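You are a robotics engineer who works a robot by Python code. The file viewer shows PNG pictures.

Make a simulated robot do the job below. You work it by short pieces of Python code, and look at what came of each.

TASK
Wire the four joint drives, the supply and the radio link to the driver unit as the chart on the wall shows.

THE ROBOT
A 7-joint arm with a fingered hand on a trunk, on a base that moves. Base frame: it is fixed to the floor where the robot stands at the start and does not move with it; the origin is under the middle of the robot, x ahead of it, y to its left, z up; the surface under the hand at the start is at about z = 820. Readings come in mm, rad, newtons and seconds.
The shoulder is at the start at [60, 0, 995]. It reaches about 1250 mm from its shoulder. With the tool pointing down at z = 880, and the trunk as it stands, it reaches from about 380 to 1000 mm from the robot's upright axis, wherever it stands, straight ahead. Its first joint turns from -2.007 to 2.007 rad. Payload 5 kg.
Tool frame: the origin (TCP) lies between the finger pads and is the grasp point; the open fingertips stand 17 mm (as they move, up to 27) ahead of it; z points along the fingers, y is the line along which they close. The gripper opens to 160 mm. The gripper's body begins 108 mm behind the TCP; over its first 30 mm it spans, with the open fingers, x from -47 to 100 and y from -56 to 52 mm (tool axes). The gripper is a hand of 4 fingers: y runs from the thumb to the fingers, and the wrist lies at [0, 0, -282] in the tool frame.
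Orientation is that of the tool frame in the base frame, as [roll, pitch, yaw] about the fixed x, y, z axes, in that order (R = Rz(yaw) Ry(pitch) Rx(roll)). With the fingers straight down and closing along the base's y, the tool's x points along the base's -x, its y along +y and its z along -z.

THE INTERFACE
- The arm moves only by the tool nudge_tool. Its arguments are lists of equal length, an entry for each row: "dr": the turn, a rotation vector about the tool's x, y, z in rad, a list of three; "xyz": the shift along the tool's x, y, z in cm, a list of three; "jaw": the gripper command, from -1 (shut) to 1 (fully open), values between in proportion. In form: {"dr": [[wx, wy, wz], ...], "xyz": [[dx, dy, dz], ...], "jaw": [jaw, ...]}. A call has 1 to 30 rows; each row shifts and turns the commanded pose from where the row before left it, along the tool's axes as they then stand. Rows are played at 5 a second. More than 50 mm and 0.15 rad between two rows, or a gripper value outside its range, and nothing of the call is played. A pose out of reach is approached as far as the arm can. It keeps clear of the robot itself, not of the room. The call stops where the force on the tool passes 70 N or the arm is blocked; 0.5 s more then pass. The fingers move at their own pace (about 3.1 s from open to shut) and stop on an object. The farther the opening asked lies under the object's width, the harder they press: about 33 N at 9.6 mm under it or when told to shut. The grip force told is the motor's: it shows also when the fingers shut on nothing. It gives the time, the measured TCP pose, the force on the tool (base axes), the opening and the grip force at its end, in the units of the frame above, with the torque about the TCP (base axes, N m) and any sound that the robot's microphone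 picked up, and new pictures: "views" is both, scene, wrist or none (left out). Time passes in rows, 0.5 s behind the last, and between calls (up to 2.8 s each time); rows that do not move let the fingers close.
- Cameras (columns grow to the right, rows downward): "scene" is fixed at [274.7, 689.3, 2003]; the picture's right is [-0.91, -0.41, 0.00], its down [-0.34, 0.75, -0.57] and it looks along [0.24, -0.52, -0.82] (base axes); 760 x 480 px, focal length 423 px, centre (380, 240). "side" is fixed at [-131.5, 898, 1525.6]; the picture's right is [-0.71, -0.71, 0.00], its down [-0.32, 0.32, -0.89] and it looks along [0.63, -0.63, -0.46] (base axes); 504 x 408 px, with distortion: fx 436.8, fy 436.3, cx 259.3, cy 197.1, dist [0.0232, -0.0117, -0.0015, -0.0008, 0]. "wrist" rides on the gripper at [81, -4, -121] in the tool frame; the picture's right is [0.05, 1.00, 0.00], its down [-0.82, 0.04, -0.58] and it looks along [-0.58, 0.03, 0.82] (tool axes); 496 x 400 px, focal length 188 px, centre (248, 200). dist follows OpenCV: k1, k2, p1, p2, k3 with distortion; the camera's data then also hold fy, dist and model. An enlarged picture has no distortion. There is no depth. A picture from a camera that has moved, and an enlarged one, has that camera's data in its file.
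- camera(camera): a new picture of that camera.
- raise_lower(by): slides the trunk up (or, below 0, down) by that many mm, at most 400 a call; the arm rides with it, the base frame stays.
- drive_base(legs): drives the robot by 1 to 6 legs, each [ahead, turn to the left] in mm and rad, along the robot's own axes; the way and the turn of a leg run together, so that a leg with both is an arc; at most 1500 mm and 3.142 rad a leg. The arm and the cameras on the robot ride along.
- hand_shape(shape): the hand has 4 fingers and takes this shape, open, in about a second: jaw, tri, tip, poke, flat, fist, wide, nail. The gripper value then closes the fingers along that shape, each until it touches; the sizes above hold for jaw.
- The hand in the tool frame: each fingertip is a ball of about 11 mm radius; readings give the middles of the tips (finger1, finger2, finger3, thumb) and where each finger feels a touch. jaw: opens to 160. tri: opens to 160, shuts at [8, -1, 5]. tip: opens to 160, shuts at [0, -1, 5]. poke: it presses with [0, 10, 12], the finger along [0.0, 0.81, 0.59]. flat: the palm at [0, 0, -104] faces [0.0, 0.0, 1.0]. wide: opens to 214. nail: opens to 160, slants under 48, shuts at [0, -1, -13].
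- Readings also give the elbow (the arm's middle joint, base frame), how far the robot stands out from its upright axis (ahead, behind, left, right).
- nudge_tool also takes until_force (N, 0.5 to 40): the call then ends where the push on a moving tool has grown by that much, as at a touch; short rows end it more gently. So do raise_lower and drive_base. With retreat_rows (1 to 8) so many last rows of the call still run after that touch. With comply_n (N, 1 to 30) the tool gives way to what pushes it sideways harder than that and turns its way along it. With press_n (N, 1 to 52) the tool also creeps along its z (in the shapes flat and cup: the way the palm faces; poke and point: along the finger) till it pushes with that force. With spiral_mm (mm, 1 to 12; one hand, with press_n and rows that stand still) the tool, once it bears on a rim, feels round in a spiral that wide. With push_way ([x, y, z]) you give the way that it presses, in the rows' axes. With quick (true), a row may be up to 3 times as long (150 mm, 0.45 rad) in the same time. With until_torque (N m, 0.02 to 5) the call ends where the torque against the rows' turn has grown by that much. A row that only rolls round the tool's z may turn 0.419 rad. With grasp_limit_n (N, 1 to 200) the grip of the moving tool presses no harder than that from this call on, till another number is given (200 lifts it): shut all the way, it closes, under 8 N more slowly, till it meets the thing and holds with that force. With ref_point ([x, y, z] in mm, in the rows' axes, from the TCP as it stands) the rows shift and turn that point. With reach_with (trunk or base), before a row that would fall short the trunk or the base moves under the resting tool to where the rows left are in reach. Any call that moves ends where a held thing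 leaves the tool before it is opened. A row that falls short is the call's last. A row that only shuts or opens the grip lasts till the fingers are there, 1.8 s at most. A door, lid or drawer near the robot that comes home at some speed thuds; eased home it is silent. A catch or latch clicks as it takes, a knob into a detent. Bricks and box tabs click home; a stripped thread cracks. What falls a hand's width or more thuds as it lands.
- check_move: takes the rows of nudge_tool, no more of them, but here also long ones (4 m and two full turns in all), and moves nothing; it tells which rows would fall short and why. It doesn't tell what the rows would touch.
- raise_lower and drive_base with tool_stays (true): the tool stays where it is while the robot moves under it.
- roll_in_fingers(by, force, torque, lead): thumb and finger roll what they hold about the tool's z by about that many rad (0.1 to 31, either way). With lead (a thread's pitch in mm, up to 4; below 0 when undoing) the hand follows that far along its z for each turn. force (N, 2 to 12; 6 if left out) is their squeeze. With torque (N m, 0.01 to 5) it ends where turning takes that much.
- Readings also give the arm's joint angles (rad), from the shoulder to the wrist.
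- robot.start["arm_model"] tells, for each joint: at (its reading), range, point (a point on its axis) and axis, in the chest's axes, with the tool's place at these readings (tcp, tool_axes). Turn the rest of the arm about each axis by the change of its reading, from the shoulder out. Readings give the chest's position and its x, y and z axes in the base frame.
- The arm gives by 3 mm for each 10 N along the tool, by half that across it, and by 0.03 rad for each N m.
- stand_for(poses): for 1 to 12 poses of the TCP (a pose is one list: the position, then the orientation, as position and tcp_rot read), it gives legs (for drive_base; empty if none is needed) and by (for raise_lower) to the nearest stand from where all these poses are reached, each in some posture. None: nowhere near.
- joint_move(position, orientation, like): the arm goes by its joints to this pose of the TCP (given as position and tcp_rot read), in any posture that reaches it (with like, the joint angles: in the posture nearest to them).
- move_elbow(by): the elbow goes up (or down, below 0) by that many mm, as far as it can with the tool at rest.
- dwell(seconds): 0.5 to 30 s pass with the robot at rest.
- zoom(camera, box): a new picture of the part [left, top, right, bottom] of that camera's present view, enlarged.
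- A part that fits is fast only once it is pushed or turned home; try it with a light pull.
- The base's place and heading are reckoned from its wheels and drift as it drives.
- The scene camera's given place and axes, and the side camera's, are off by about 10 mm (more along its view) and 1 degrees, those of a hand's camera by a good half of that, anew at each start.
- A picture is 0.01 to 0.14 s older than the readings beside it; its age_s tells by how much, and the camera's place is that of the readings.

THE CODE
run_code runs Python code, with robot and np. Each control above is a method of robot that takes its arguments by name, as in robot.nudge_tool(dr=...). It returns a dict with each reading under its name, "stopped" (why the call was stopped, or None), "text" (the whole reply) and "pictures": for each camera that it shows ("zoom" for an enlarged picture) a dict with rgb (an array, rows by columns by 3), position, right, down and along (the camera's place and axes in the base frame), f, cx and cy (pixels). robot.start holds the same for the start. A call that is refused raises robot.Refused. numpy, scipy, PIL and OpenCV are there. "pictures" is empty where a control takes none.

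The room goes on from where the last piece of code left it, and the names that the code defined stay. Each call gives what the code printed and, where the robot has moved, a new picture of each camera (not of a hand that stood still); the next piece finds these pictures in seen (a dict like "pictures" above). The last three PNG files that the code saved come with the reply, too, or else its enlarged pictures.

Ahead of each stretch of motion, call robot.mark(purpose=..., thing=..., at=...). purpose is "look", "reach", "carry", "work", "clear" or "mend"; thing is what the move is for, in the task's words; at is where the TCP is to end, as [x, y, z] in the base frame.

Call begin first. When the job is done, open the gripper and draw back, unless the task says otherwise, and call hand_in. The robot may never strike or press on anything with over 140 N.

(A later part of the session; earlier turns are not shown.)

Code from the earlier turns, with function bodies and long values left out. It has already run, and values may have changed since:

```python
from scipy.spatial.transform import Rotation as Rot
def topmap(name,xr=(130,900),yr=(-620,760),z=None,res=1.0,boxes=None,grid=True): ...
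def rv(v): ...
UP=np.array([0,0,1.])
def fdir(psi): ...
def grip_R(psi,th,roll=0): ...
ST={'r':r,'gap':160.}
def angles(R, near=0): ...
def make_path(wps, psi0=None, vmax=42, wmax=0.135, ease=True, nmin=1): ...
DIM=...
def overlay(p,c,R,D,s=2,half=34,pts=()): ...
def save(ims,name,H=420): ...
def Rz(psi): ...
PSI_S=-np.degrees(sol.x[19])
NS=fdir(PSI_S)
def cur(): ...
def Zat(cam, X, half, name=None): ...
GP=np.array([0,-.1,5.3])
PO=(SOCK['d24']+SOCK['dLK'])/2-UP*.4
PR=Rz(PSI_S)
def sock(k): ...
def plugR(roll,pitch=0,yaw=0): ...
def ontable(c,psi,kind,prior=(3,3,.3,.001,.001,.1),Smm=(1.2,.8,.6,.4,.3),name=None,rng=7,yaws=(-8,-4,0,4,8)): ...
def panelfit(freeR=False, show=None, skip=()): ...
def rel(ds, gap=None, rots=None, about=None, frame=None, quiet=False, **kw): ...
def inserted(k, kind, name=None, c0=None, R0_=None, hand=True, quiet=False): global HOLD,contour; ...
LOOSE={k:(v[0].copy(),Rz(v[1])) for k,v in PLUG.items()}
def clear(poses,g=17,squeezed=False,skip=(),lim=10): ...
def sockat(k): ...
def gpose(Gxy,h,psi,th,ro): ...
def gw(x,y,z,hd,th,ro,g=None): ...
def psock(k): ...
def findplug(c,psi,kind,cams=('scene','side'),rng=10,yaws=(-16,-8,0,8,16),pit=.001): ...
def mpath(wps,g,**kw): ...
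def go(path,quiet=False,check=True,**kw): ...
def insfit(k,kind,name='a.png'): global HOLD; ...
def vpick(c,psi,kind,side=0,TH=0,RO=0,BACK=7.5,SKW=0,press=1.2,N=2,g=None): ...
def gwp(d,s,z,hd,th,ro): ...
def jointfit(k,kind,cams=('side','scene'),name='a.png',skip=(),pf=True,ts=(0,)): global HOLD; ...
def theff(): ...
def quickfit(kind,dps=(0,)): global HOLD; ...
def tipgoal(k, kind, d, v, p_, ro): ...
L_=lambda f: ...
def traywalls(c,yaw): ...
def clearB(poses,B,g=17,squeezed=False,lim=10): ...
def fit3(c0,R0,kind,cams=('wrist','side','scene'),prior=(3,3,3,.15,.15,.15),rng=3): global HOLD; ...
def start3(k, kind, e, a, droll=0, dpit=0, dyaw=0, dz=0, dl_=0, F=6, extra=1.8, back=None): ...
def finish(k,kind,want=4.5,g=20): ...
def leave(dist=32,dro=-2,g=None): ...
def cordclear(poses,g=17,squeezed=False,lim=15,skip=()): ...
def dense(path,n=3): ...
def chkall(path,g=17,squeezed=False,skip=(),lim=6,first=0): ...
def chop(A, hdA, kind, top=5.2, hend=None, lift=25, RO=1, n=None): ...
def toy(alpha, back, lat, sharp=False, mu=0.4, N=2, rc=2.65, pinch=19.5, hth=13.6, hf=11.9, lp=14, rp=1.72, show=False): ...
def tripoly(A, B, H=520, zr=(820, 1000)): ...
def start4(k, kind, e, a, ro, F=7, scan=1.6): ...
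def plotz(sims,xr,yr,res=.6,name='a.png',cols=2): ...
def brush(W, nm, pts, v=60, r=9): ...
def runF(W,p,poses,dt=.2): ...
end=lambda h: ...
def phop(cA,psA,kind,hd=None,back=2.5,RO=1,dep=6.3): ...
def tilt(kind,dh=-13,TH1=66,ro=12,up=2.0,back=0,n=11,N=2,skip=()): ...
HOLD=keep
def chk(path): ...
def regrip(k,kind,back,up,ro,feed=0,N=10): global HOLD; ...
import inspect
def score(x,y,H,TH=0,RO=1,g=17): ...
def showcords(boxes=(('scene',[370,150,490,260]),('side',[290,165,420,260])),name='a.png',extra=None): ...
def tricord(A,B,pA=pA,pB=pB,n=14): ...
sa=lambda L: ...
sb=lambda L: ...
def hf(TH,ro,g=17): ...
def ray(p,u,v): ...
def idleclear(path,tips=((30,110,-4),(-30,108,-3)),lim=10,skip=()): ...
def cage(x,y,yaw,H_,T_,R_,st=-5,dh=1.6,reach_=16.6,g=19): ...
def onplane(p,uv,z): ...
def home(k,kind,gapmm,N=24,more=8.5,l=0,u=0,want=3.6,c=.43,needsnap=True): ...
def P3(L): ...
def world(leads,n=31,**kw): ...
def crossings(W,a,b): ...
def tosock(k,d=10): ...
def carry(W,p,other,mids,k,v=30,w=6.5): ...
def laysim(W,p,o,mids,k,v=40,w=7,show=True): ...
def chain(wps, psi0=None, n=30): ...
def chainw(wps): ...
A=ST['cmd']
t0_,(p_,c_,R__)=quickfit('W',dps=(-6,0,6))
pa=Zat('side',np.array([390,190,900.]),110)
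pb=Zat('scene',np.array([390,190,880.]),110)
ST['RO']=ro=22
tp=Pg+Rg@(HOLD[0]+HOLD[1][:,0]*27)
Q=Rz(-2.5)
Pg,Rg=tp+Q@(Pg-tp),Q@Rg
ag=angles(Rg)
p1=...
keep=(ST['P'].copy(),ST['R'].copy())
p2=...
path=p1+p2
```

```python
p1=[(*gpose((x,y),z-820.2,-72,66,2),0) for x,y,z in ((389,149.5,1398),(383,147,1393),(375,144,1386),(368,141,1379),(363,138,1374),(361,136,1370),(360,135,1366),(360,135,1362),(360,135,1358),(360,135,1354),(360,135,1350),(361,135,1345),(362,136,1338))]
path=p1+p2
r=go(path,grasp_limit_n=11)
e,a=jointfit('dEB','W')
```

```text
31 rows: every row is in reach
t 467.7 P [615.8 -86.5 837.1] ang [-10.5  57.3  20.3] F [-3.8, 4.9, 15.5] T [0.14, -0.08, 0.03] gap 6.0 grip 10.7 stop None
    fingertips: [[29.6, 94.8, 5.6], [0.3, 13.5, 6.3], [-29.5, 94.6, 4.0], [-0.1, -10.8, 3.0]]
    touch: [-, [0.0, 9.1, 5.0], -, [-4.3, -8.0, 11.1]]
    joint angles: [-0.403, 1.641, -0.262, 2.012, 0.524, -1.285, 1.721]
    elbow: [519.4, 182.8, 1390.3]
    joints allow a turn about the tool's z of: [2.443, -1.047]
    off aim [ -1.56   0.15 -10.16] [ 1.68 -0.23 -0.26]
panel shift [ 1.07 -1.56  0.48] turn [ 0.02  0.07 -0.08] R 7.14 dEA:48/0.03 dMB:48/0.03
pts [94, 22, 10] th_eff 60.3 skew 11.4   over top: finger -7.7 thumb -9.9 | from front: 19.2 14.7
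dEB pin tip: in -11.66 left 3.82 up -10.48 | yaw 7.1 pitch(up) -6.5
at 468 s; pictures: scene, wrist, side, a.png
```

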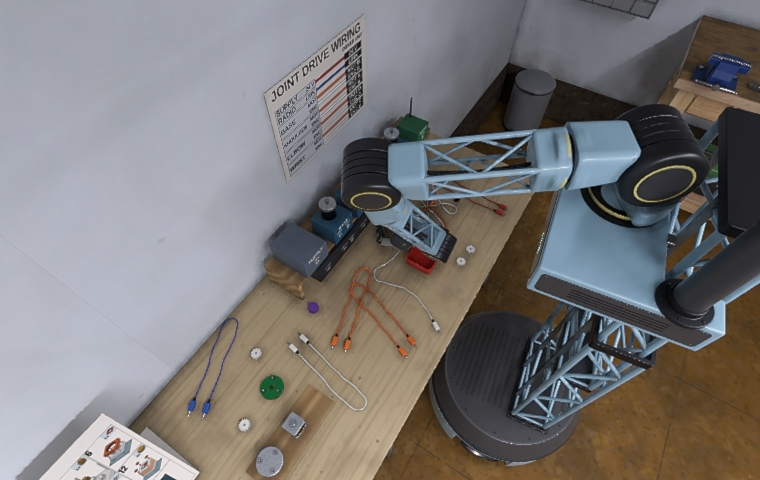

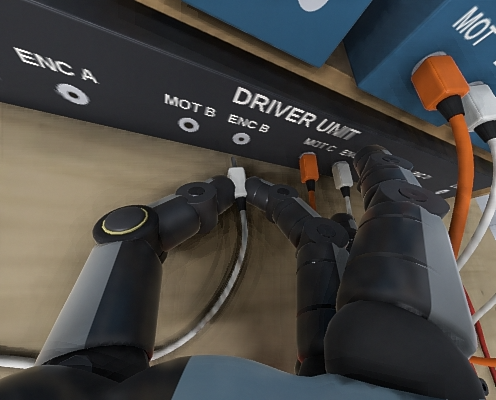

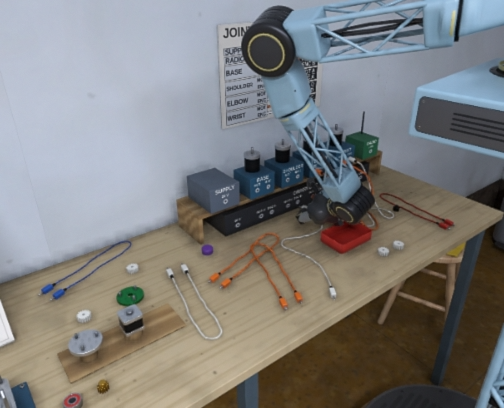

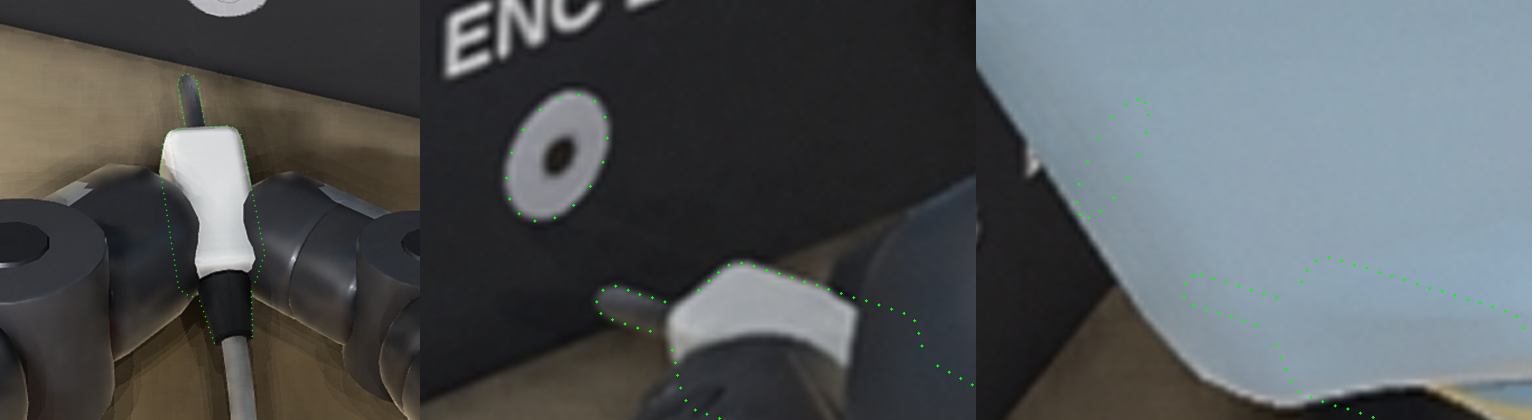

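```python
_go=go
def go(path,**kw):
    r=_go(path,**kw); P_,R_=cur()
    if not r['stopped'] and np.degrees(Rot.from_matrix(R_@path[-1][1].T).magnitude())>.8: ST['cmd']=cur(); print('    !! commanded pose re-synced')
    return r
robot.mark(purpose='mend',thing='base encoder lead (white): raise the plug to ENC B',at=sockat('dEB'))
r=rel([[0,0,4],[.5,-.5,9],[1,-1,12.5],[1,-1,13.5]],rots=[[0,0,0],[-.5,0,0],[-1.2,0,0],[-1.5,0,0]],about=cur()[0]+cur()[1]@GP); ST['cmd']=cur()
e,a=jointfit('dEB','W')
```

```text
t 469.0 P [617.5 -89.9 847.2] ang [-10.5  57.   22.2] F [0.3, -0.3, 0.0] T [-0.03, -0.01, -0.02] gap 4.4 grip 11.1 stop None
    fingertips: [[29.6, 94.8, 5.6], [-0.5, 13.3, 5.7], [-29.5, 94.6, 4.0], [0.2, -13.3, 3.4]]
    touch: [-, [0.4, 7.5, 4.5], -, [-0.1, -5.3, 3.9]]
    joint angles: [-0.414, 1.62, -0.265, 2.03, 0.543, -1.269, 1.691]
    elbow: [520.5, 187.2, 1403.1]
    joints allow a turn about the tool's z of: [2.443, -1.222]
    F panel [ 0.3 -0.3  0. ]
panel shift [-0.02 -0.76  1.51] turn [0.08 0.15 0.03] R 7.13 SE:43/0.04 dEA:48/0.03 dMB:48/0.02
pts [97, 19, 1] th_eff 61.0 skew 6.4   over top: finger -7.7 thumb -8.8 | from front: 19.0 17.3
dEB pin tip: in -9.09 left 0.25 up -0.80 | yaw 1.6 pitch(up) -5.8
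at 469 s; pictures: scene, wrist, side, a.png
```

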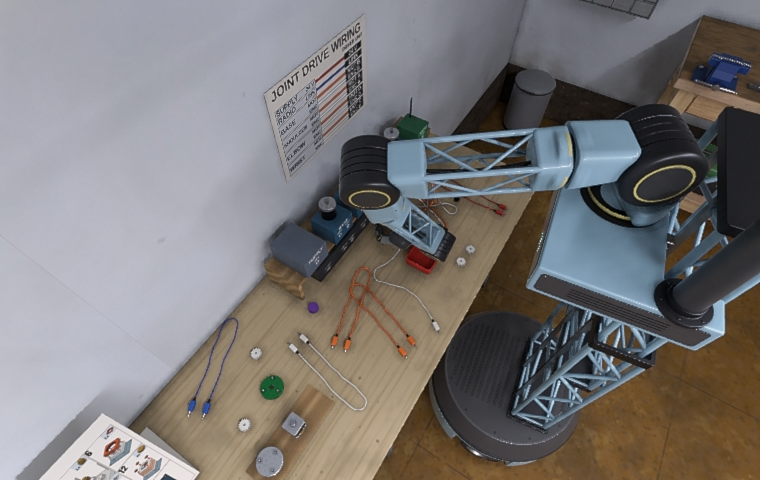

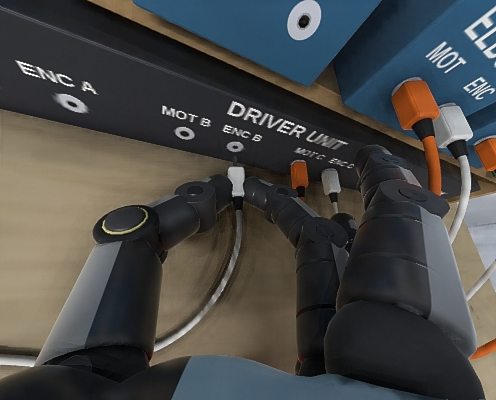

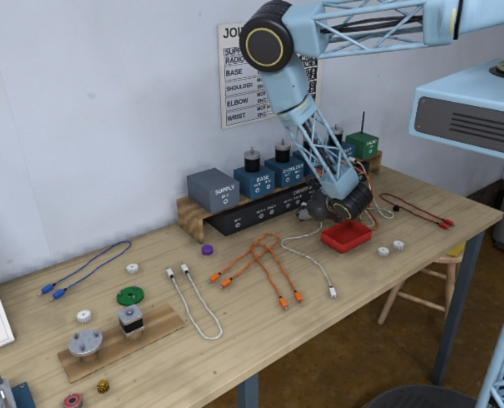

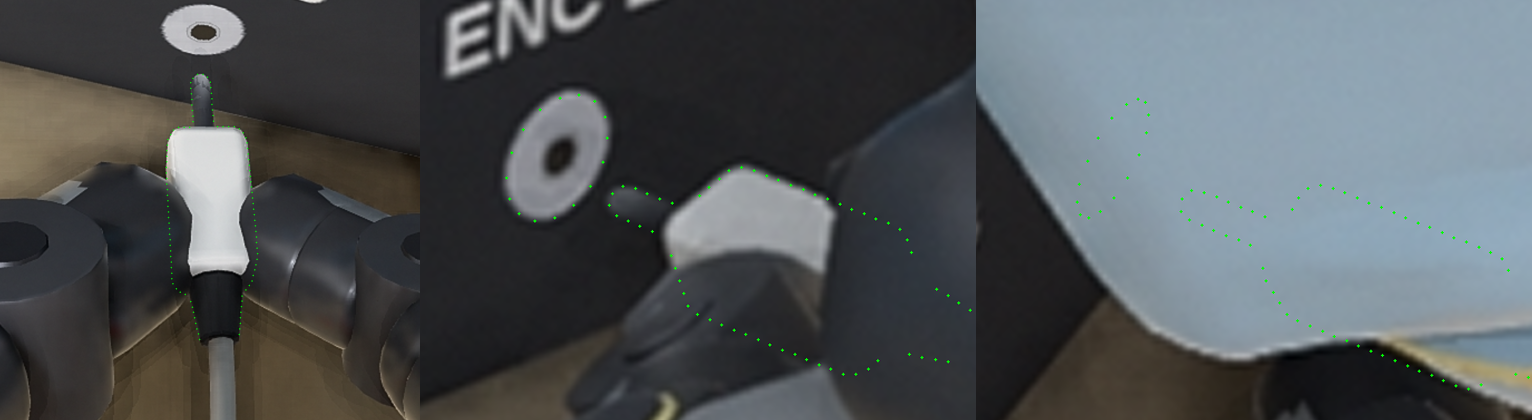

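```python
robot.mark(purpose='work',thing='plug into driver ENC B: start the pin',at=sockat('dEB'))
r=start3('dEB','W',e,a,dpit=1.5); g_=insfit('dEB','W')
```

```text
t 471.0 P [632.9 -91.1 846.2] ang [-11.2  58.4  22.2] F [-4.5, -0.3, 0.2] T [0.01, 0.0, -0.06] gap 4.4 grip 10.7 stop None
    fingertips: [[29.6, 94.8, 5.6], [-0.5, 13.3, 5.7], [-29.5, 94.6, 4.0], [0.4, -12.2, 2.9]]
    touch: [-, [0.0, 8.5, 5.7], -, [-0.5, -4.5, 3.7]]
    joint angles: [-0.405, 1.627, -0.269, 1.993, 0.553, -1.267, 1.679]
    elbow: [519.9, 183.7, 1399.1]
    joints allow a turn about the tool's z of: [2.443, -1.222]
    F panel [-4.4 -0.9  0.2]
panel shift [-1.23 -0.66  1.15] turn [0.22 0.13 0.07] R 7.13 SE:48/0.04 dEA:48/0.04 dMB:48/0.03
dEB body to face 6.82 mm | yaw 2.8 pitch(up) -1.0 tool c [3.61 0.86 9.12]
   over top: finger -6.0 thumb -9.3 | from front: 19.0 17.2
at 471 s; pictures: scene, wrist, side, a.png
```

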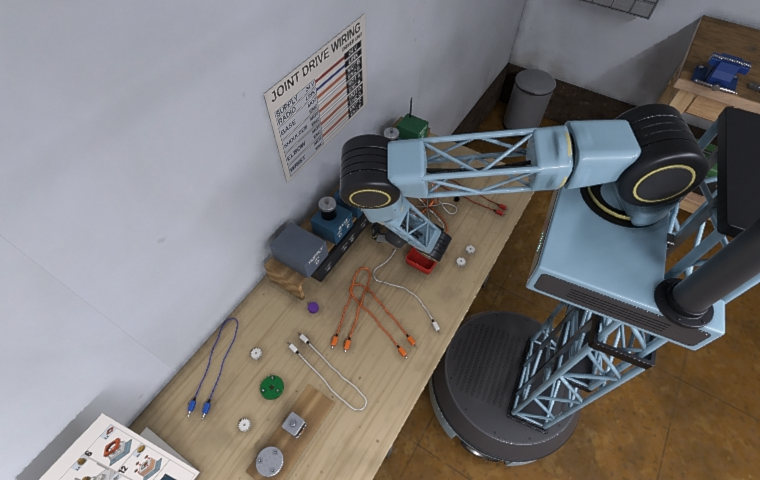

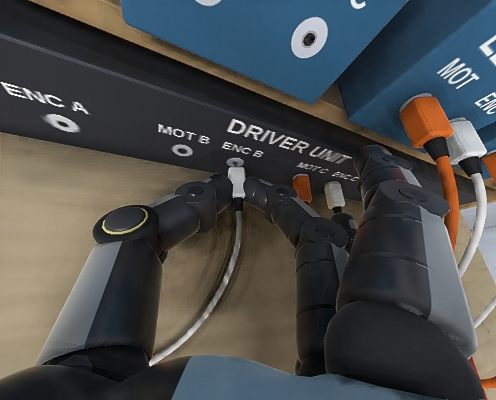

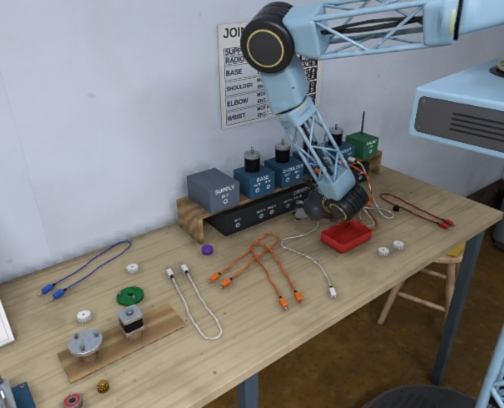

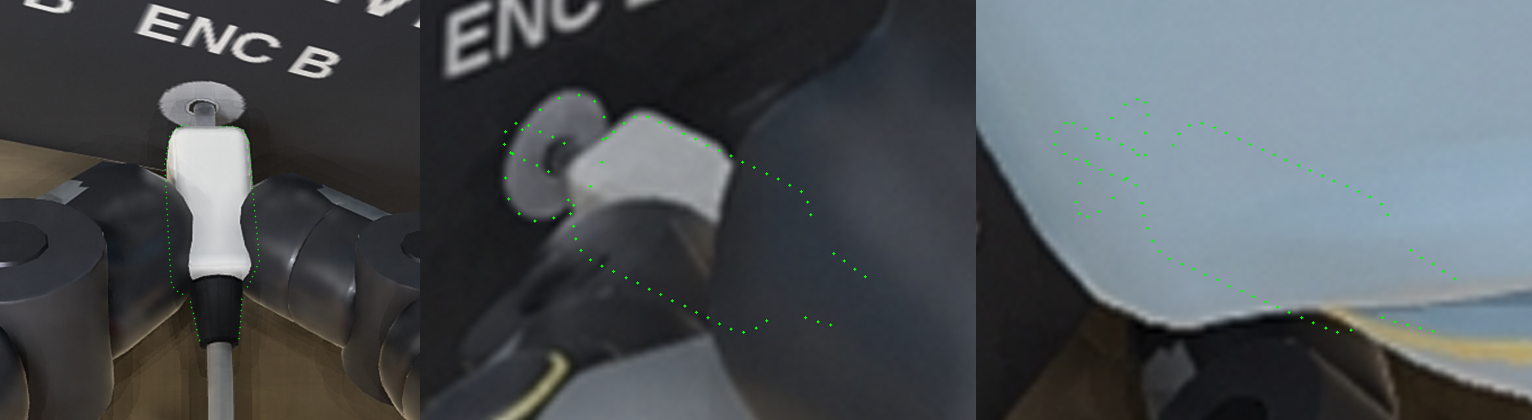

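```python
P_,R_=cur(); Gw=P_+R_@GP+NS*7
for dr in (0,2,4,6):
    Q=rv(NS*np.radians(dr)); pose=(Gw-Q@R_@GP,Q@R_)
    print(dr,angles(pose[1]).round(1),[idleclear([pose],tips=((30,y,z),(-30,y,z)),lim=5,skip=('dEB',)) for y,z in ((95,4.5),(110,-4),(124,-14))])
```

```text
0 [-11.3  58.7  22.1] [{'driver/f1': 4.3, 'module/f1': 2.7, 'dECboot/f3': 2.2}, {'EM/f1': 2.8, 'EMboot/f1': 3.7}, {'EM/f1': 3.0, 'EMboot/f1': -0.7, 'EE/f1': -2.4, 'EEboot/f1': 2.6, 'O1up/f1': -3.7}]
2 [-11.3  58.6  20.1] [{'driver/f1': 2.1, 'module/f1': 4.9, 'dECboot/f3': 0.1}, {}, {'EMboot/f1': 2.2, 'EE/f1': -0.3, 'EEboot/f1': 4.1, 'O1up/f1': -2.0}]
4 [-11.2  58.5  18.1] [{'driver/f1': 0.2, 'dECboot/f3': -1.1}, {}, {'EE/f1': 3.0}]
6 [-11.2  58.4  16.1] [{'driver/f1': -1.2, 'dEC/f3': 5.0, 'dECboot/f3': -1.4}, {'dECboot/f3': 3.9}, {}]
at 471 s; pictures: none, as the robot has not moved
```

```python
ST['unroll']=4
def release(k,g=20,back=1.7):
    robot.mark(purpose='clear',thing='plug in '+k,at=(np.array(sockat(k))-NS*25+UP*12).round().tolist())
    u=ST.get('unroll',0); P_,R_=cur()
    return rel([[back,0,0]]*3,gap=[ST['gap'],g,g],rots=[[u*.45,0,0],[u*.9,0,0],[u,0,0]],about=P_+R_@GP,quiet=True,grasp_limit_n=2)
ok=home('dEB','W',6.8,N=22,more=7,l=.9,u=0); print(ok)
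```

```text
t 472.9 P [640.1 -90.3 846.2] ang [-11.4  58.3  22.1] F [-18.6, 2.1, -0.4] T [-0.02, -0.05, -0.1] gap 5.1 grip 22.3 stop None
    fingertips: [[30.3, 93.9, 4.0], [-0.5, 13.3, 5.7], [-30.6, 95.0, 5.6], [0.0, -10.7, 1.7]]
    touch: [-, [-0.4, 7.4, 4.7], -, [-0.5, -5.1, 3.2]]
    joint angles: [-0.405, 1.621, -0.276, 1.977, 0.552, -1.241, 1.672]
    elbow: [521.8, 184.2, 1399.5]
    joints allow a turn about the tool's z of: [2.443, -1.222]
    heard: snap
    F panel [-18.7  -0.5  -0.4]
panel shift [ 0.5  -1.58 -0.26] turn [0.09 0.15 0.09] R 7.13 SE:48/0.04 dEA:48/0.03 dMB:48/0.02
dEB body to face -1.02 mm | yaw 2.0 pitch(up) -0.5 tool c [3.54 1.47 8.91]
   over top: finger -6.1 thumb -9.4 | from front: 18.6 17.2
t 474.1 back 9.6 pull [ 0.2 -1.7  0.5] []
panel shift [ 0.38 -0.62  0.23] turn [ 0.1   0.22 -0.02] R 7.13 SE:48/0.03 dEA:48/0.03 dMB:48/0.03
dEB body to face -1.03 mm | yaw 0.8 pitch(up) 0.4 tool c [ 3.74  1.24 10.29]
t 475.4 back 1.4 pull [ 2.6 -1.8  0.7] []
panel shift [ 0.32 -0.65  0.26] turn [ 0.09  0.2  -0.01] R 7.13 SE:48/0.03 dEA:48/0.03 dMB:48/0.02
dEB body to face -0.94 mm | yaw 0.5 pitch(up) 0.7 tool c [ 3.73  1.25 10.42]
held 2.6 N; let go 11.1 ['EE', 'EM', 'WE', 'WM', 'dEB', 'dEC', 'dED', 'dMC', 'dMD']
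True
at 477 s; pictures: scene, wrist, side, a.png, b.png
```

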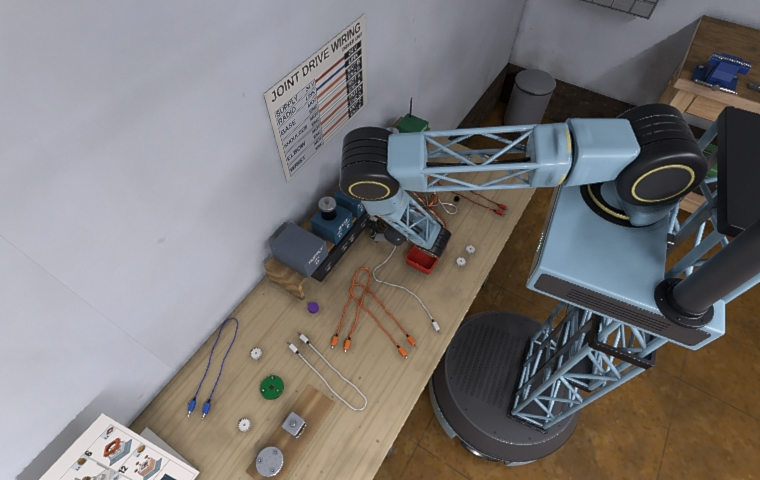

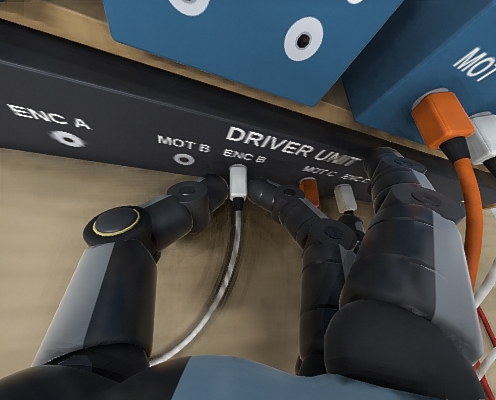

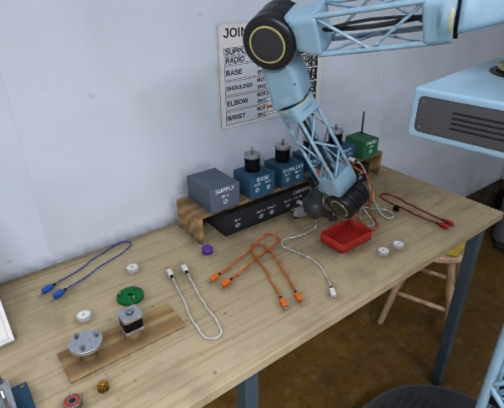

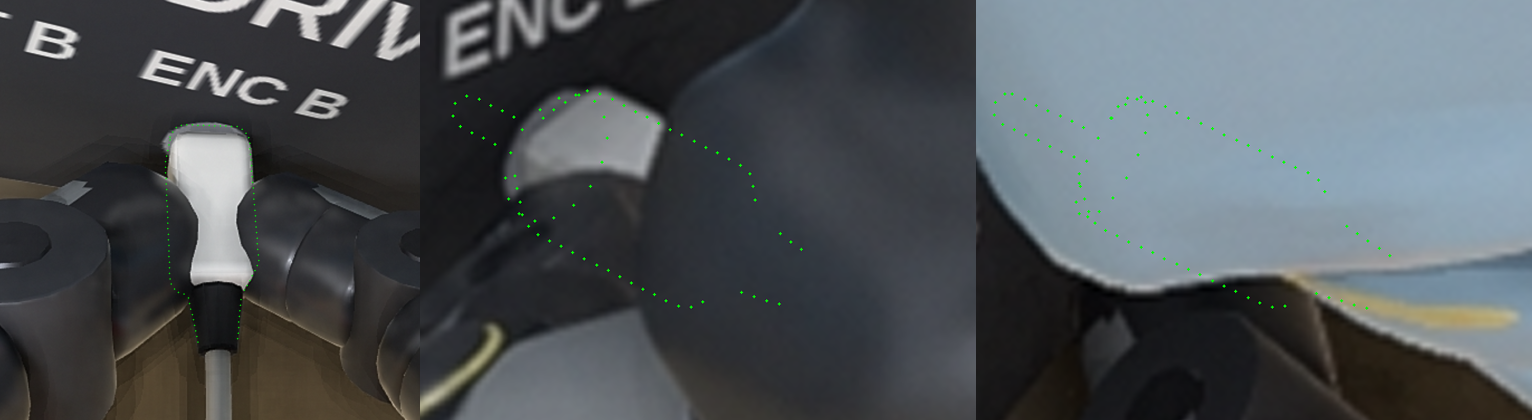

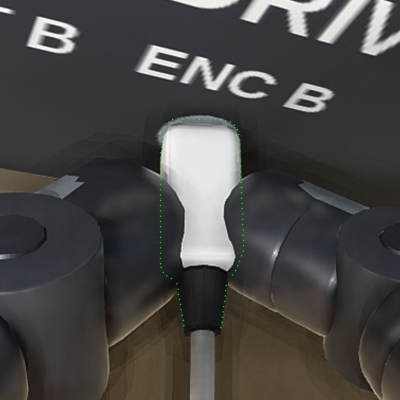

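```python
print(ST['r']['text']); panelfit(); g_,im=inserted('dEB','W',c0=psock('dEB')-NS*13.2,R0_=plugR(15),hand=False)
save([im,Zat('side',sock('dEC'),60)['rgb']],'a.png',450)
topmap('b.png',xr=(255,760),yr=(-160,520),res=.7)
```

```text
t: 476.5
position: [639.3, -89.9, 846.0]
tcp_rot: [2.59, -0.942, 0.272]
force: [-0.6, 0.6, -0.2]
ft_torque: [-0.02, -0.04, 0.01]
finger_gap: 11.1
finger_force: 0.1
shape: tip
fingertips: [[29.6, 94.5, 2.8], [0.3, 15.5, 6.2], [-30.5, 96.0, 4.1], [0.2, -14.9, 3.3]]
joint angles: [-0.374, 1.618, -0.271, 1.993, 0.483, -1.278, 1.738]
elbow: [528.2, 167.0, 1399.5]
joints allow a turn about the tool's z of: [2.443, -1.222]
trunk travel left (down, up): [-822.0, 168.0]
robot x, y, heading: [1.0, 0.1, -0.001]
stands out: [666.0, 310.0, 350.0, 350.0]
chest position: [0.7, 0.3, 1466.7]
chest axes: [[1.0, 0.0002, 0.0], [-0.0002, 1.0, -0.0001], [0.0, 0.0001, 1.0]]
panel shift [-0.52 -1.4   0.32] turn [0.2  0.16 0.04] R 7.13 SE:48/0.04 dEA:48/0.03 dMB:48/0.02
dEB body to face -0.98 mm | yaw -0.2 pitch(up) 0.3 tool c [ 5.07  1.73 10.  ]
at 477 s; pictures: a.png, b.png
```

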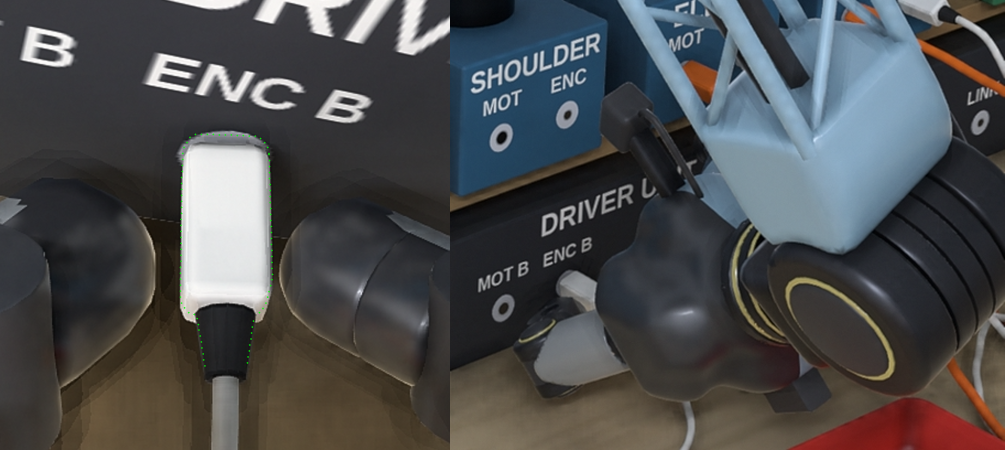

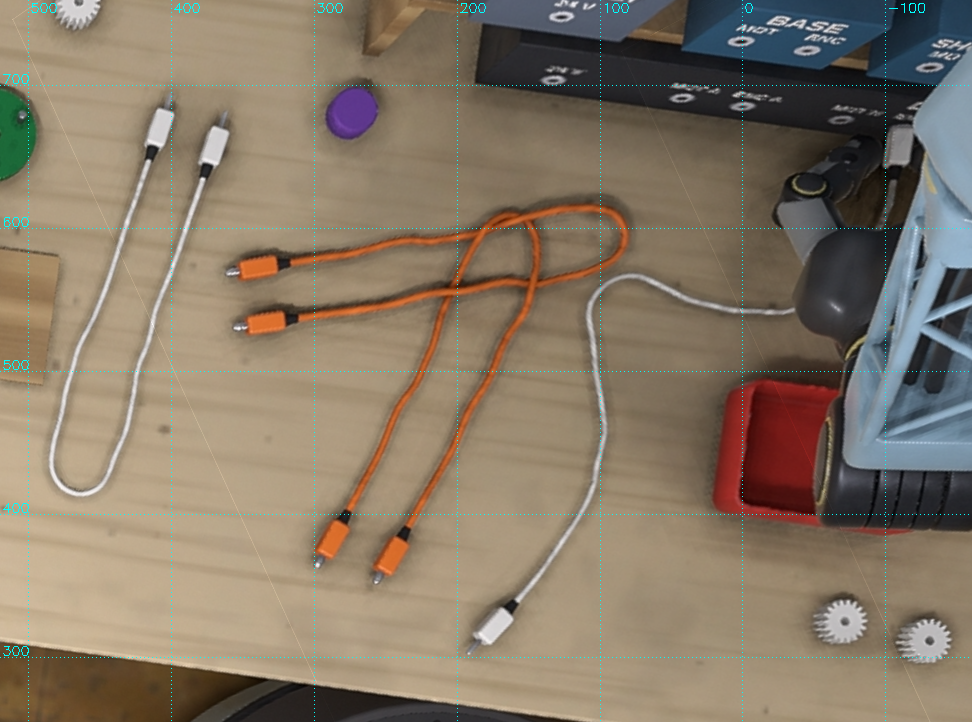

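```python
ST['gap']=20; ST['cmd']=cur()
cW,psW,_=findplug((322,174),140,'W'); LOOSE['W4b']=(cW,Rz(psW)); PLUG_NOW={'W4b':(cW,psW)}
cA,psA,ims=findplug((371,248),150,'O'); cB,psB,ims2=findplug((383,290),150,'O'); save(ims+ims2,'a.png',300)
G0=cA-fdir(psA)*7
appr=[leave(22,0),gw(606,-58,868,-9,52,15,19),gw(562,10,925,12,34,8,18),gw(465,145,950,82,10,3,17),gw(388,232,900,140,1,1,17),gw(G0[0],G0[1],862,psA,0,1,16.5)]
path=make_path(appr); chkall(path,g=19,lim=6,first=0); print(chk(path))
GB=cB-fdir(psB)*2.5
rest=[gw(*GB[:2],840,psB,0,1),gw(*GB[:2],841,psB-8,33,7),gw(*GB[:2],842,psB-16,66,12),gw(420,235,950,110,58,10),gw(490,115,1005,55,48,10),gw(552,25,925,10,52,16),gw(592,-22,856,-8,56.5,20.5),gwp(42,76,845,PSI_S-2.5,57,22)]
print(chainw(appr+rest))
T=sock('dMB')-NS*19
for ro in (18,20,22,24):
    R=grip_R(PSI_S-2.5,57,ro); pose=(T-R@GP,R); f_=lambda d:{k:v for k,v in d.items() if not (k.startswith('driver') and ('tip' in k or 'nail' in k))}
    print(ro,f_(clear([pose],g=10,squeezed=True,skip=('dMB',),lim=6)),f_(clear([pose],g=19,skip=('dMB',),lim=5)))
```

```text
found [321.8 177.2 826.4] [137.3  -0.    0. ]
found [370.7 248.4 826.3] [149.6  -0.    0. ]
found [382.1 289.6 826.4] [150.2  -0.    0. ]
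25 rows {'table/tnail': 5.0, 'dEB/ftip': -0.2, 'dEB/ttip': 2.4, 'dEBboot/ftip': 3.4, 'EE/f1': 3.5, 'EEboot/f1': 3.5} {'W1up/f1': 4.2, 'O1up/f3': -12.1, 'O1up/f1': -11.3}
every row is in reach
every row is in reach
18 {'table/tnail': 5.4, 'dEB/fDIP': 5.2, 'dEB/ftip': 2.6, 'dEB/fmid': 4.8, 'dEBboot/fDIP': 2.8, 'dMC/f3': 5.2, 'dMCboot/f3': -0.7, 'driver/f1': -0.0} {'table/tnail': 4.0, 'dEB/ftip': 0.2, 'dEBboot/fDIP': 2.4, 'dEBboot/ftip': 4.7, 'EM/f1': 3.0}
20 {'table/tnail': 4.9, 'dEB/fDIP': 5.8, 'dEB/ftip': 3.4, 'dEB/fmid': 5.8, 'dEBboot/fDIP': 4.0, 'dMC/f3': 5.6, 'dMCboot/f3': 0.9, 'driver/f1': 2.0, 'module/f1': 5.9} {'table/tnail': 3.4, 'table/ttip': 4.6, 'dEB/ftip': 0.9, 'dEBboot/fDIP': 3.7, 'EM/f1': -0.1, 'EMboot/f1': 4.7}
22 {'table/tnail': 4.5, 'table/ttip': 5.6, 'dEB/ftip': 4.3, 'dEBboot/fDIP': 5.1, 'dMCboot/f3': 3.3, 'driver/f1': 4.2, 'module/f1': 5.2} {'table/tnail': 2.8, 'table/ttip': 3.9, 'dEB/ftip': 1.8, 'dEBboot/fDIP': 5.0, 'EM/f1': -2.0, 'EMboot/f1': 3.2}
24 {'table/tDIP': 5.8, 'table/tnail': 4.1, 'table/ttip': 5.0, 'dEB/ftip': 5.2, 'module/f1': 5.3} {'table/tDIP': 4.0, 'table/tnail': 2.2, 'table/ttip': 3.2, 'dEB/ftip': 2.6, 'EM/f1': -1.7, 'EMboot/f1': 3.3}
at 477 s; pictures: scene, wrist, side, a.png
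```

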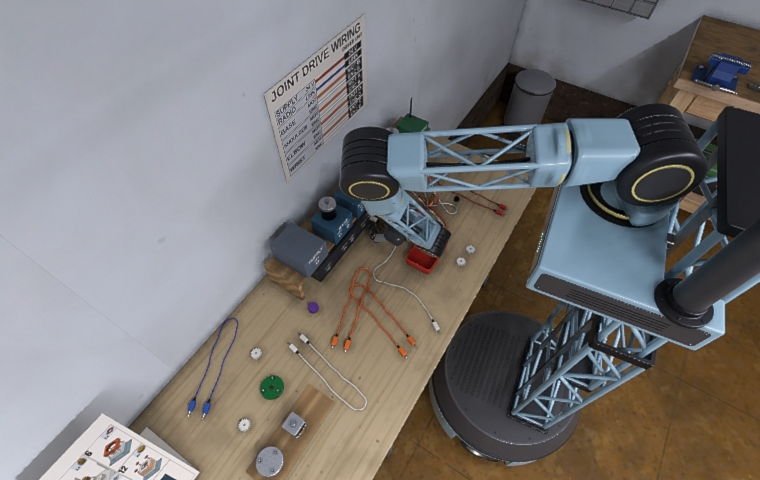

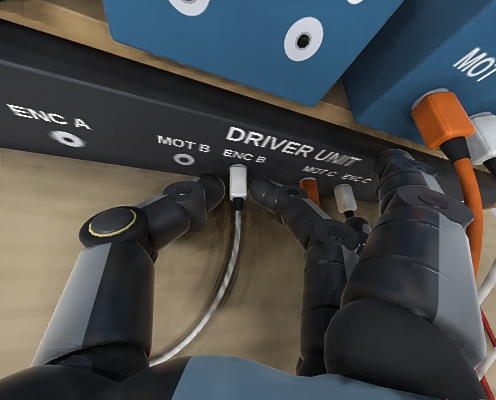

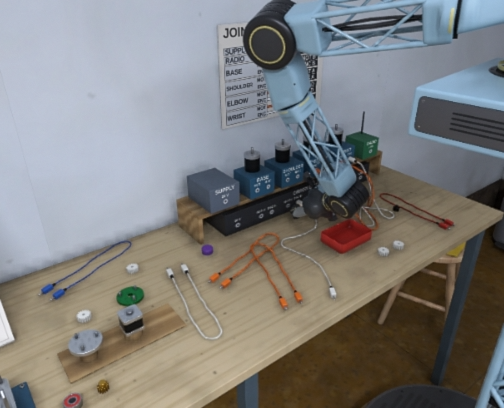

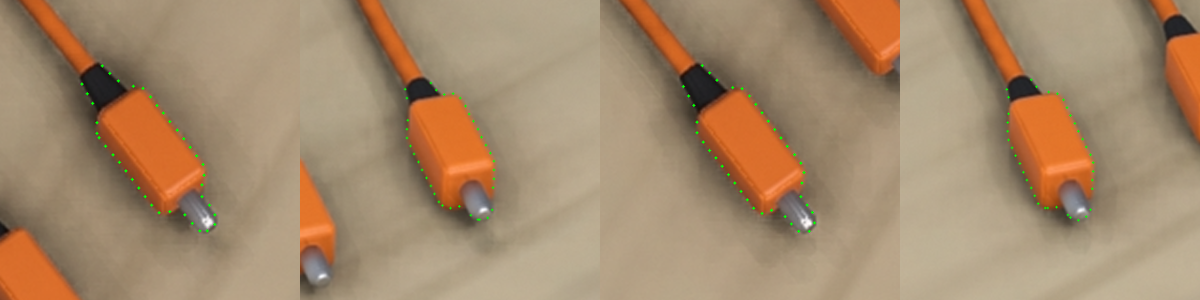

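```python
P_,R_=cur(); G_=P_+R_@GP; print(G_,angles(R_))
tail=[gw(562,20,915,12,36,8,18),gw(465,145,950,82,10,3,17),gw(388,232,900,140,1,1,17),gw(G0[0],G0[1],862,psA,0,1,16.5)]
for w in ([(G_[0]-16,G_[1]+3,851,-11,59,15.5),(G_[0]-30,G_[1]+22,858,-10,60,12),(592,-30,866,-6,56,11)],
          [(G_[0]-18,G_[1]+4,850,-11,60,16),(G_[0]-33,G_[1]+25,856,-10,61,14),(590,-28,864,-6,57,12)]):
    appr=[gw(*x,19.5) for x in w]+tail; path=make_path(appr,vmax=40)
    chkall(path,g=19.5,lim=5,first=0)
```

```text
[643.7386 -92.1015 842.1998] [-11.0196  58.4713  17.9355]
26 rows {'table/tnail': 4.9, 'dEB/ftip': 1.0, 'dEB/ttip': 1.8, 'dEBboot/ftip': 3.2, 'EE/f1': 5.0} {'W1up/f1': 6.9, 'O2lo/f3': 11.6, 'O1up/f3': 1.4, 'O1up/f1': -9.2}
26 rows {'table/tnail': 4.4, 'dEB/ftip': 0.9, 'dEB/ttip': 1.9, 'dEBboot/ftip': 2.5} {'W1up/f1': 7.7, 'O2lo/f3': 11.4, 'O1up/f3': 1.1, 'O1up/f1': -8.9}
at 477 s; pictures: none, as the robot has not moved
```

```python
w=[(G_[0]-16,G_[1]+3,850,-11,59,15),(G_[0]-30,G_[1]+22,857,-10,60,11.5),(592,-30,866,-6,56,11)]
appr=[gw(*x,19.5) for x in w]+tail; path=make_path(appr,vmax=40)
LOOSE['O3a']=(cA,Rz(psA)); LOOSE['O3b']=(cB,Rz(psB))
robot.mark(purpose='reach',thing='base motor lead (orange), first plug',at=path[-1][0].round().tolist())
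r=go(path)
cA,psA,i1=ontable(cA,psA,'O'); cB,psB,i2=ontable(cB,psB,'O'); save([i1,i2],'a.png',420)
```

```text
26 rows: every row is in reach
t 482.4 P [376.3 247.1 869.5] ang [149.5   0.3   1.1] F [0.5, -0.1, -0.4] T [-0.02, -0.01, -0.01] gap 16.7 grip 0.1 stop None
    fingertips: [[29.8, 123.8, -14.2], [0.5, 18.2, 6.3], [-29.9, 121.1, -11.1], [0.2, -21.1, 3.2]]
    joint angles: [-1.183, 1.33, -0.475, 2.215, -0.918, -0.599, 0.853]
    elbow: [262.6, 448.4, 1548.9]
    joints allow a turn about the tool's z of: [5.236, -2.094]
    off aim [-0.69  0.64  0.88] [ 0.08  0.36 -0.05]
on table [370.69 246.24 825.74] [149.6   0.    0. ]
on table [382.09 287.64 825.87] [150.1   0.   -0. ]
at 482 s; pictures: scene, wrist, side, a.png
```

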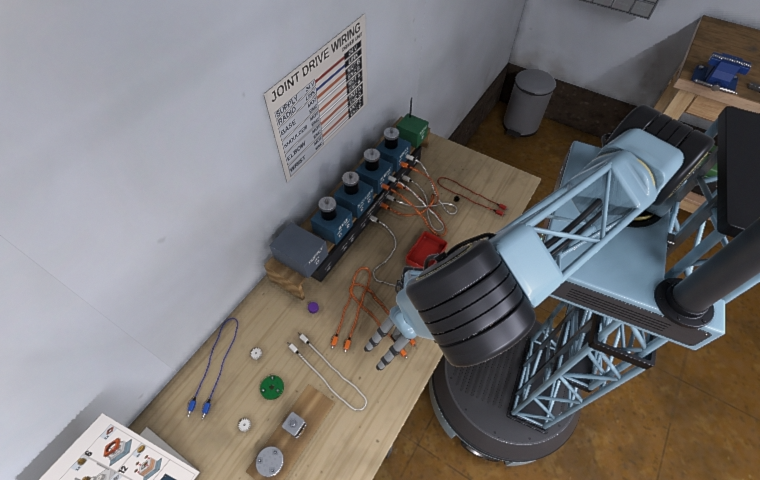

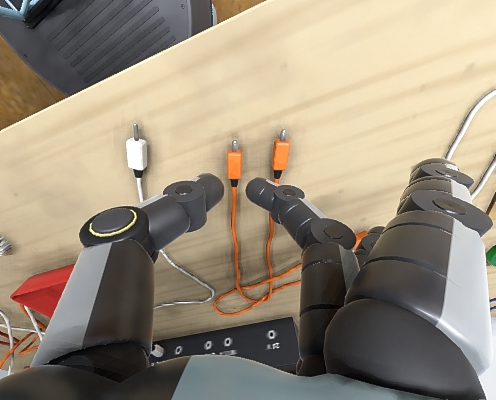

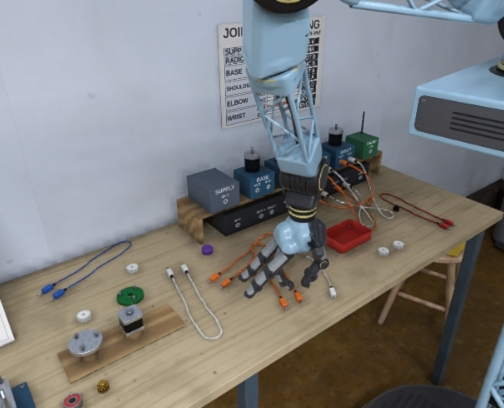

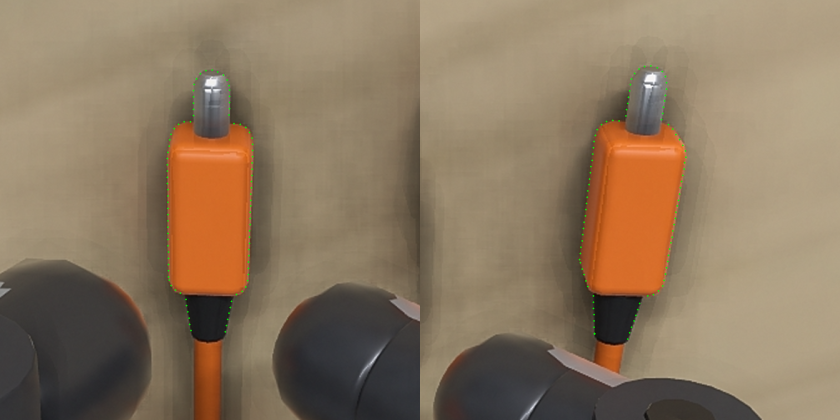

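```python
def pickhop(nm,anv,cA,psA,cB,psB,kind,kindB,thing,side=.4,BACK=7.3,hd=None,refit=True):
    LOOSE.pop(nm,None); LOOSE[anv]=(cB,Rz(psB))
    cc,RR,i1=vpick(cA,psA,kind,side=side,RO=1,BACK=BACK,g=16.4,N=2.2)
    u=HOLD[1][:,2]; f=HOLD[1][:,0]; F=np.array([0,15,6.1])-HOLD[0]; T=np.array([0,-17,4.])-HOLD[0]; ims=[i1]
    ok=max(F@u,T@u)-6.5<2.2 and 16.5<13-F@f<22 and 16.5<13-T@f<22
    if ok:
        if refit: cB,psB,i2=ontable(cB+(cc-cA)*[.7,.7,.7],psB,kindB,rng=3,yaws=(-3,0,3)); ims.append(i2)
        robot.mark(purpose='carry',thing=thing+': firm up the grip',at=[round(cB[0]),round(cB[1]),845])
        cc,RR,i3=phop(cB,psB,kind,hd=hd)
        if i3 is not None: ims.append(i3)
    else: print('pinch not square; stopped')
    save(ims,'a.png',420); return ok
pickhop('O3a','O3b',cA,psA,cB,psB,'O','O','base motor lead (orange), first plug')
```

```text
9 rows: every row is in reach
t 485.0 P [377.7 242.1 839.7] ang [149.4   0.2   0.8] F [-0.4, -0.9, 2.6] T [-0.11, 0.09, -0.01] gap 11.9 grip 2.3 stop None
    mean force: [-0.64, -1.23, 3.76]
    fingertips: [[30.5, 114.2, -7.0], [0.3, 14.4, 5.8], [-30.2, 113.8, -6.1], [0.4, -18.8, 4.8]]
    touch: [-, [-0.4, 6.9, 6.7], -, [-1.9, -17.2, 15.1]]
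    joint angles: [-1.182, 1.395, -0.468, 2.169, -0.888, -0.614, 0.85]
    elbow: [266.6, 454.7, 1516.6]
    joints allow a turn about the tool's z of: [5.236, -1.745]
    off aim [2.14 1.14 2.41] [ 0.01  0.37 -0.1 ]
   tip heights f1 27.0 f2 12.6 f3 25.8 thumb 13.2
plug [372.2 246.5 825. ] [149.5  -0.    0.1] tool c [ 7.97 -0.72 13.46] h by touch [1.0, 10.3]
   over top: finger 1.1 thumb 2.7 | from front: 21.0 21.0
pinch not square; stopped
at 485 s; pictures: scene, wrist, side, a.png
```

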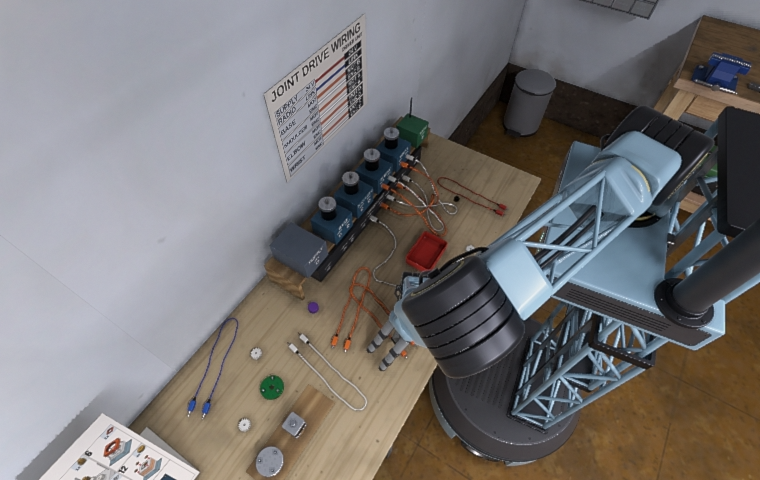

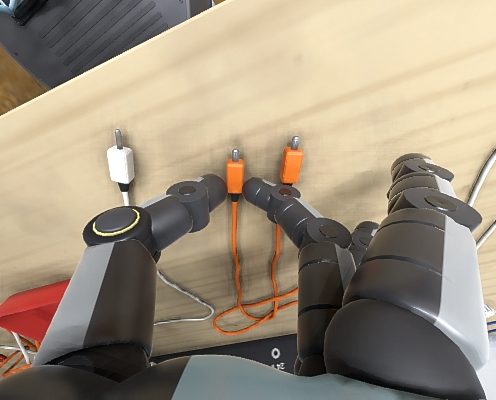

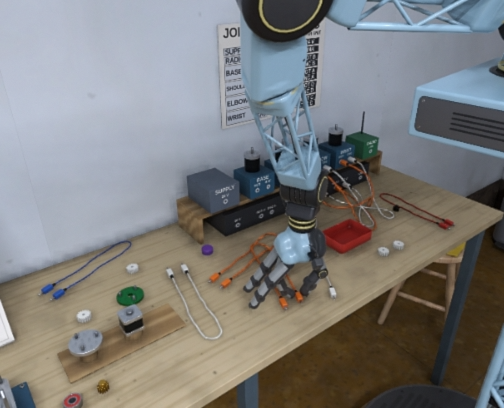

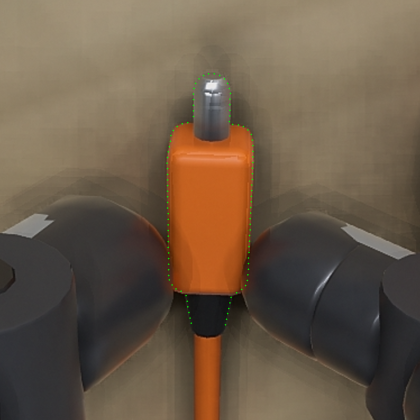

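```python
exec(inspect.getsource(pickhop).replace('<2.2 and','<3.2 and').replace('BACK=7.3','BACK=6.8'))
cB,psB,i2=ontable(cB+[1,0,0],psB,'O',rng=3,yaws=(-3,0,3))
robot.mark(purpose='carry',thing='base motor lead (orange), first plug: firm up the grip',at=[383,287,845])
cc,RR,i1=phop(cB,psB,'O'); save([i2,i1],'a.png',420)
A,hd0,*_=ST['G']
for dh in (-10,-20): print(dh,chainw([gw(A[0],A[1],840,hd0+dh*t/67,t,1+11*t/67) for t in (20,40,55,67)]))
```

```text
on table [384.07 289.09 825.52] [150.   0.  -0.]
{'O3b/ttip': -0.4, 'O3b/ftip': 1.4} {}
10 rows: every row is in reach
t 487.1 P [383.5 289.  843.7] ang [149.9   0.2   0.9] F [-0.1, 0.5, 1.5] T [0.01, 0.03, -0.02] gap 11.8 grip 3.2 stop None
    fingertips: [[30.5, 114.2, -7.0], [0.3, 14.4, 5.8], [-29.7, 115.8, -7.1], [-0.4, -18.1, 3.0]]
    touch: [-, [-0.3, 5.6, 5.5], -, [0.2, -6.7, 3.8]]
    joint angles: [-1.176, 1.339, -0.426, 2.115, -0.967, -0.513, 0.934]
    elbow: [267.2, 450.9, 1543.3]
    joints allow a turn about the tool's z of: [5.236, -2.269]
    off aim [-0.11  1.85  0.77] [0.27 0.27 0.02]
   tip heights f1 32.3 f2 17.4 f3 32.0 thumb 19.5
plug [377.4 293.  839.1] [148.6  -1.3  -1.3] tool c [ 8.37 -0.37  4.03] h by touch [-0.3, 0.9]
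   over top: finger -8.5 thumb -6.3 | from front: 21.0 21.8
-10 every row is in reach
-20 every row is in reach
at 487 s; pictures: scene, wrist, side, a.png
```

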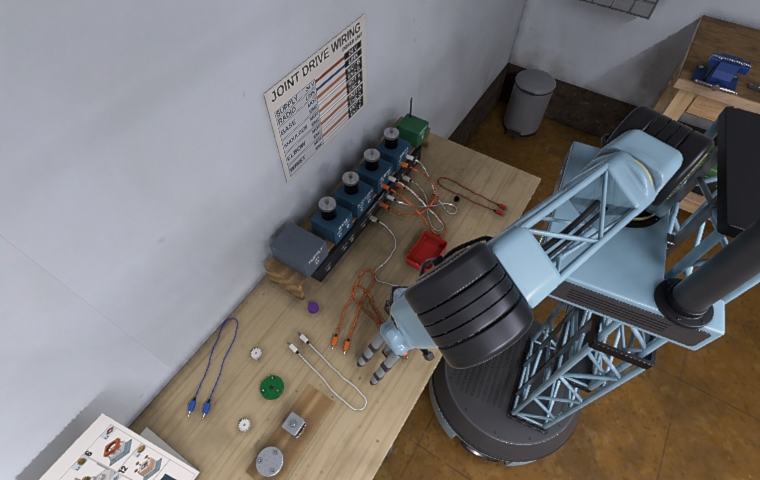

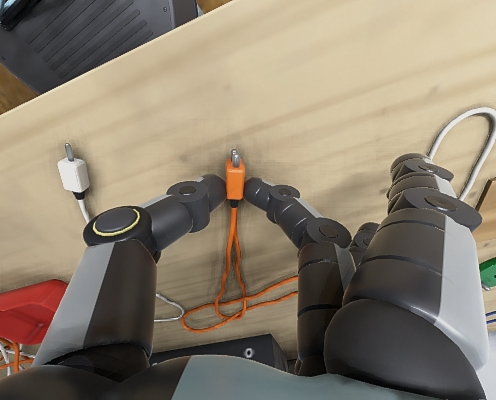

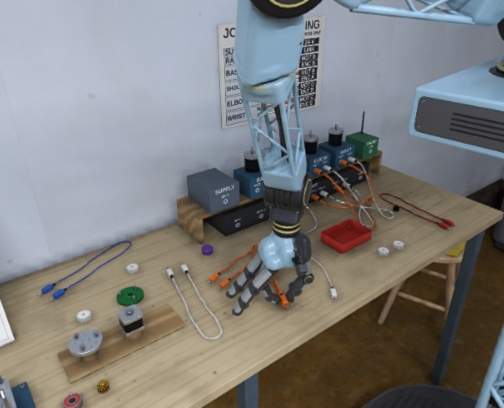

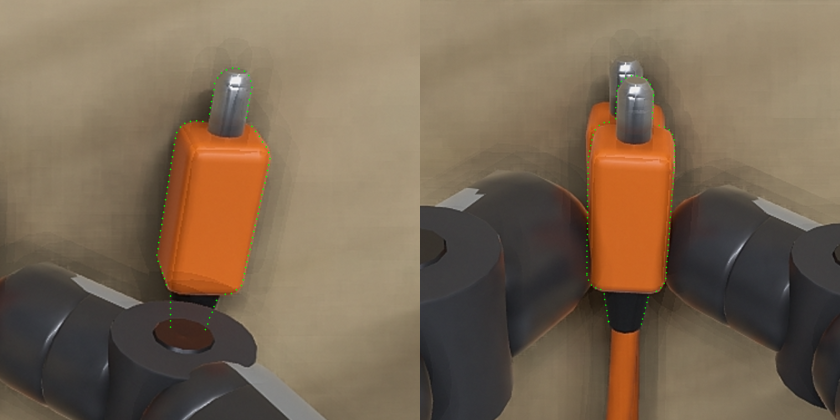

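```python
cc,RR=tilt('O',dh=-12,TH1=69,ro=10.5,up=.7,back=-1,N=1.6,skip=('O3b',))
```

```text
{'table/tnail': 0.1, 'table/ttip': 2.1, 'table/tDIP': 1.2, 'table/tMCP': 4.5} {}
12 rows: every row is in reach
t 490.0 P [386.7 284.6 841.4] ang [137.9  69.   10.2] F [-0.3, 0.1, -1.1] T [0.0, -0.02, 0.02] gap 10.3 grip 1.9 stop None
    fingertips: [[30.0, 116.2, -8.9], [0.2, 14.4, 5.7], [-29.6, 118.5, -8.5], [-0.1, -18.2, 3.9]]
    touch: [-, [-0.1, 6.5, 5.0], -, [0.1, -7.5, 5.4]]
    joint angles: [-0.452, 1.656, -0.278, 1.567, -1.836, -1.454, 1.218]
    elbow: [504.8, 203.8, 1385.7]
    joints allow a turn about the tool's z of: [1.745, -4.712]
    off aim [-1.04  1.    0.73] [-0.08  0.23 -0.25]
   tip heights f1 71.6 f2 20.9 f3 17.1 thumb 15.4
quick: score 0.35 th_eff 67.4   over top: finger -8.7 thumb -6.3 | from front: 20.1 20.9
plug [378.8 293.  838.1] [142.   -8.8 -12.3] th_eff 59.7 skew 2.6   over top: finger -5.8 thumb -4.0 | from front: 18.8 19.2
at 490 s; pictures: scene, wrist, side, a.png
```

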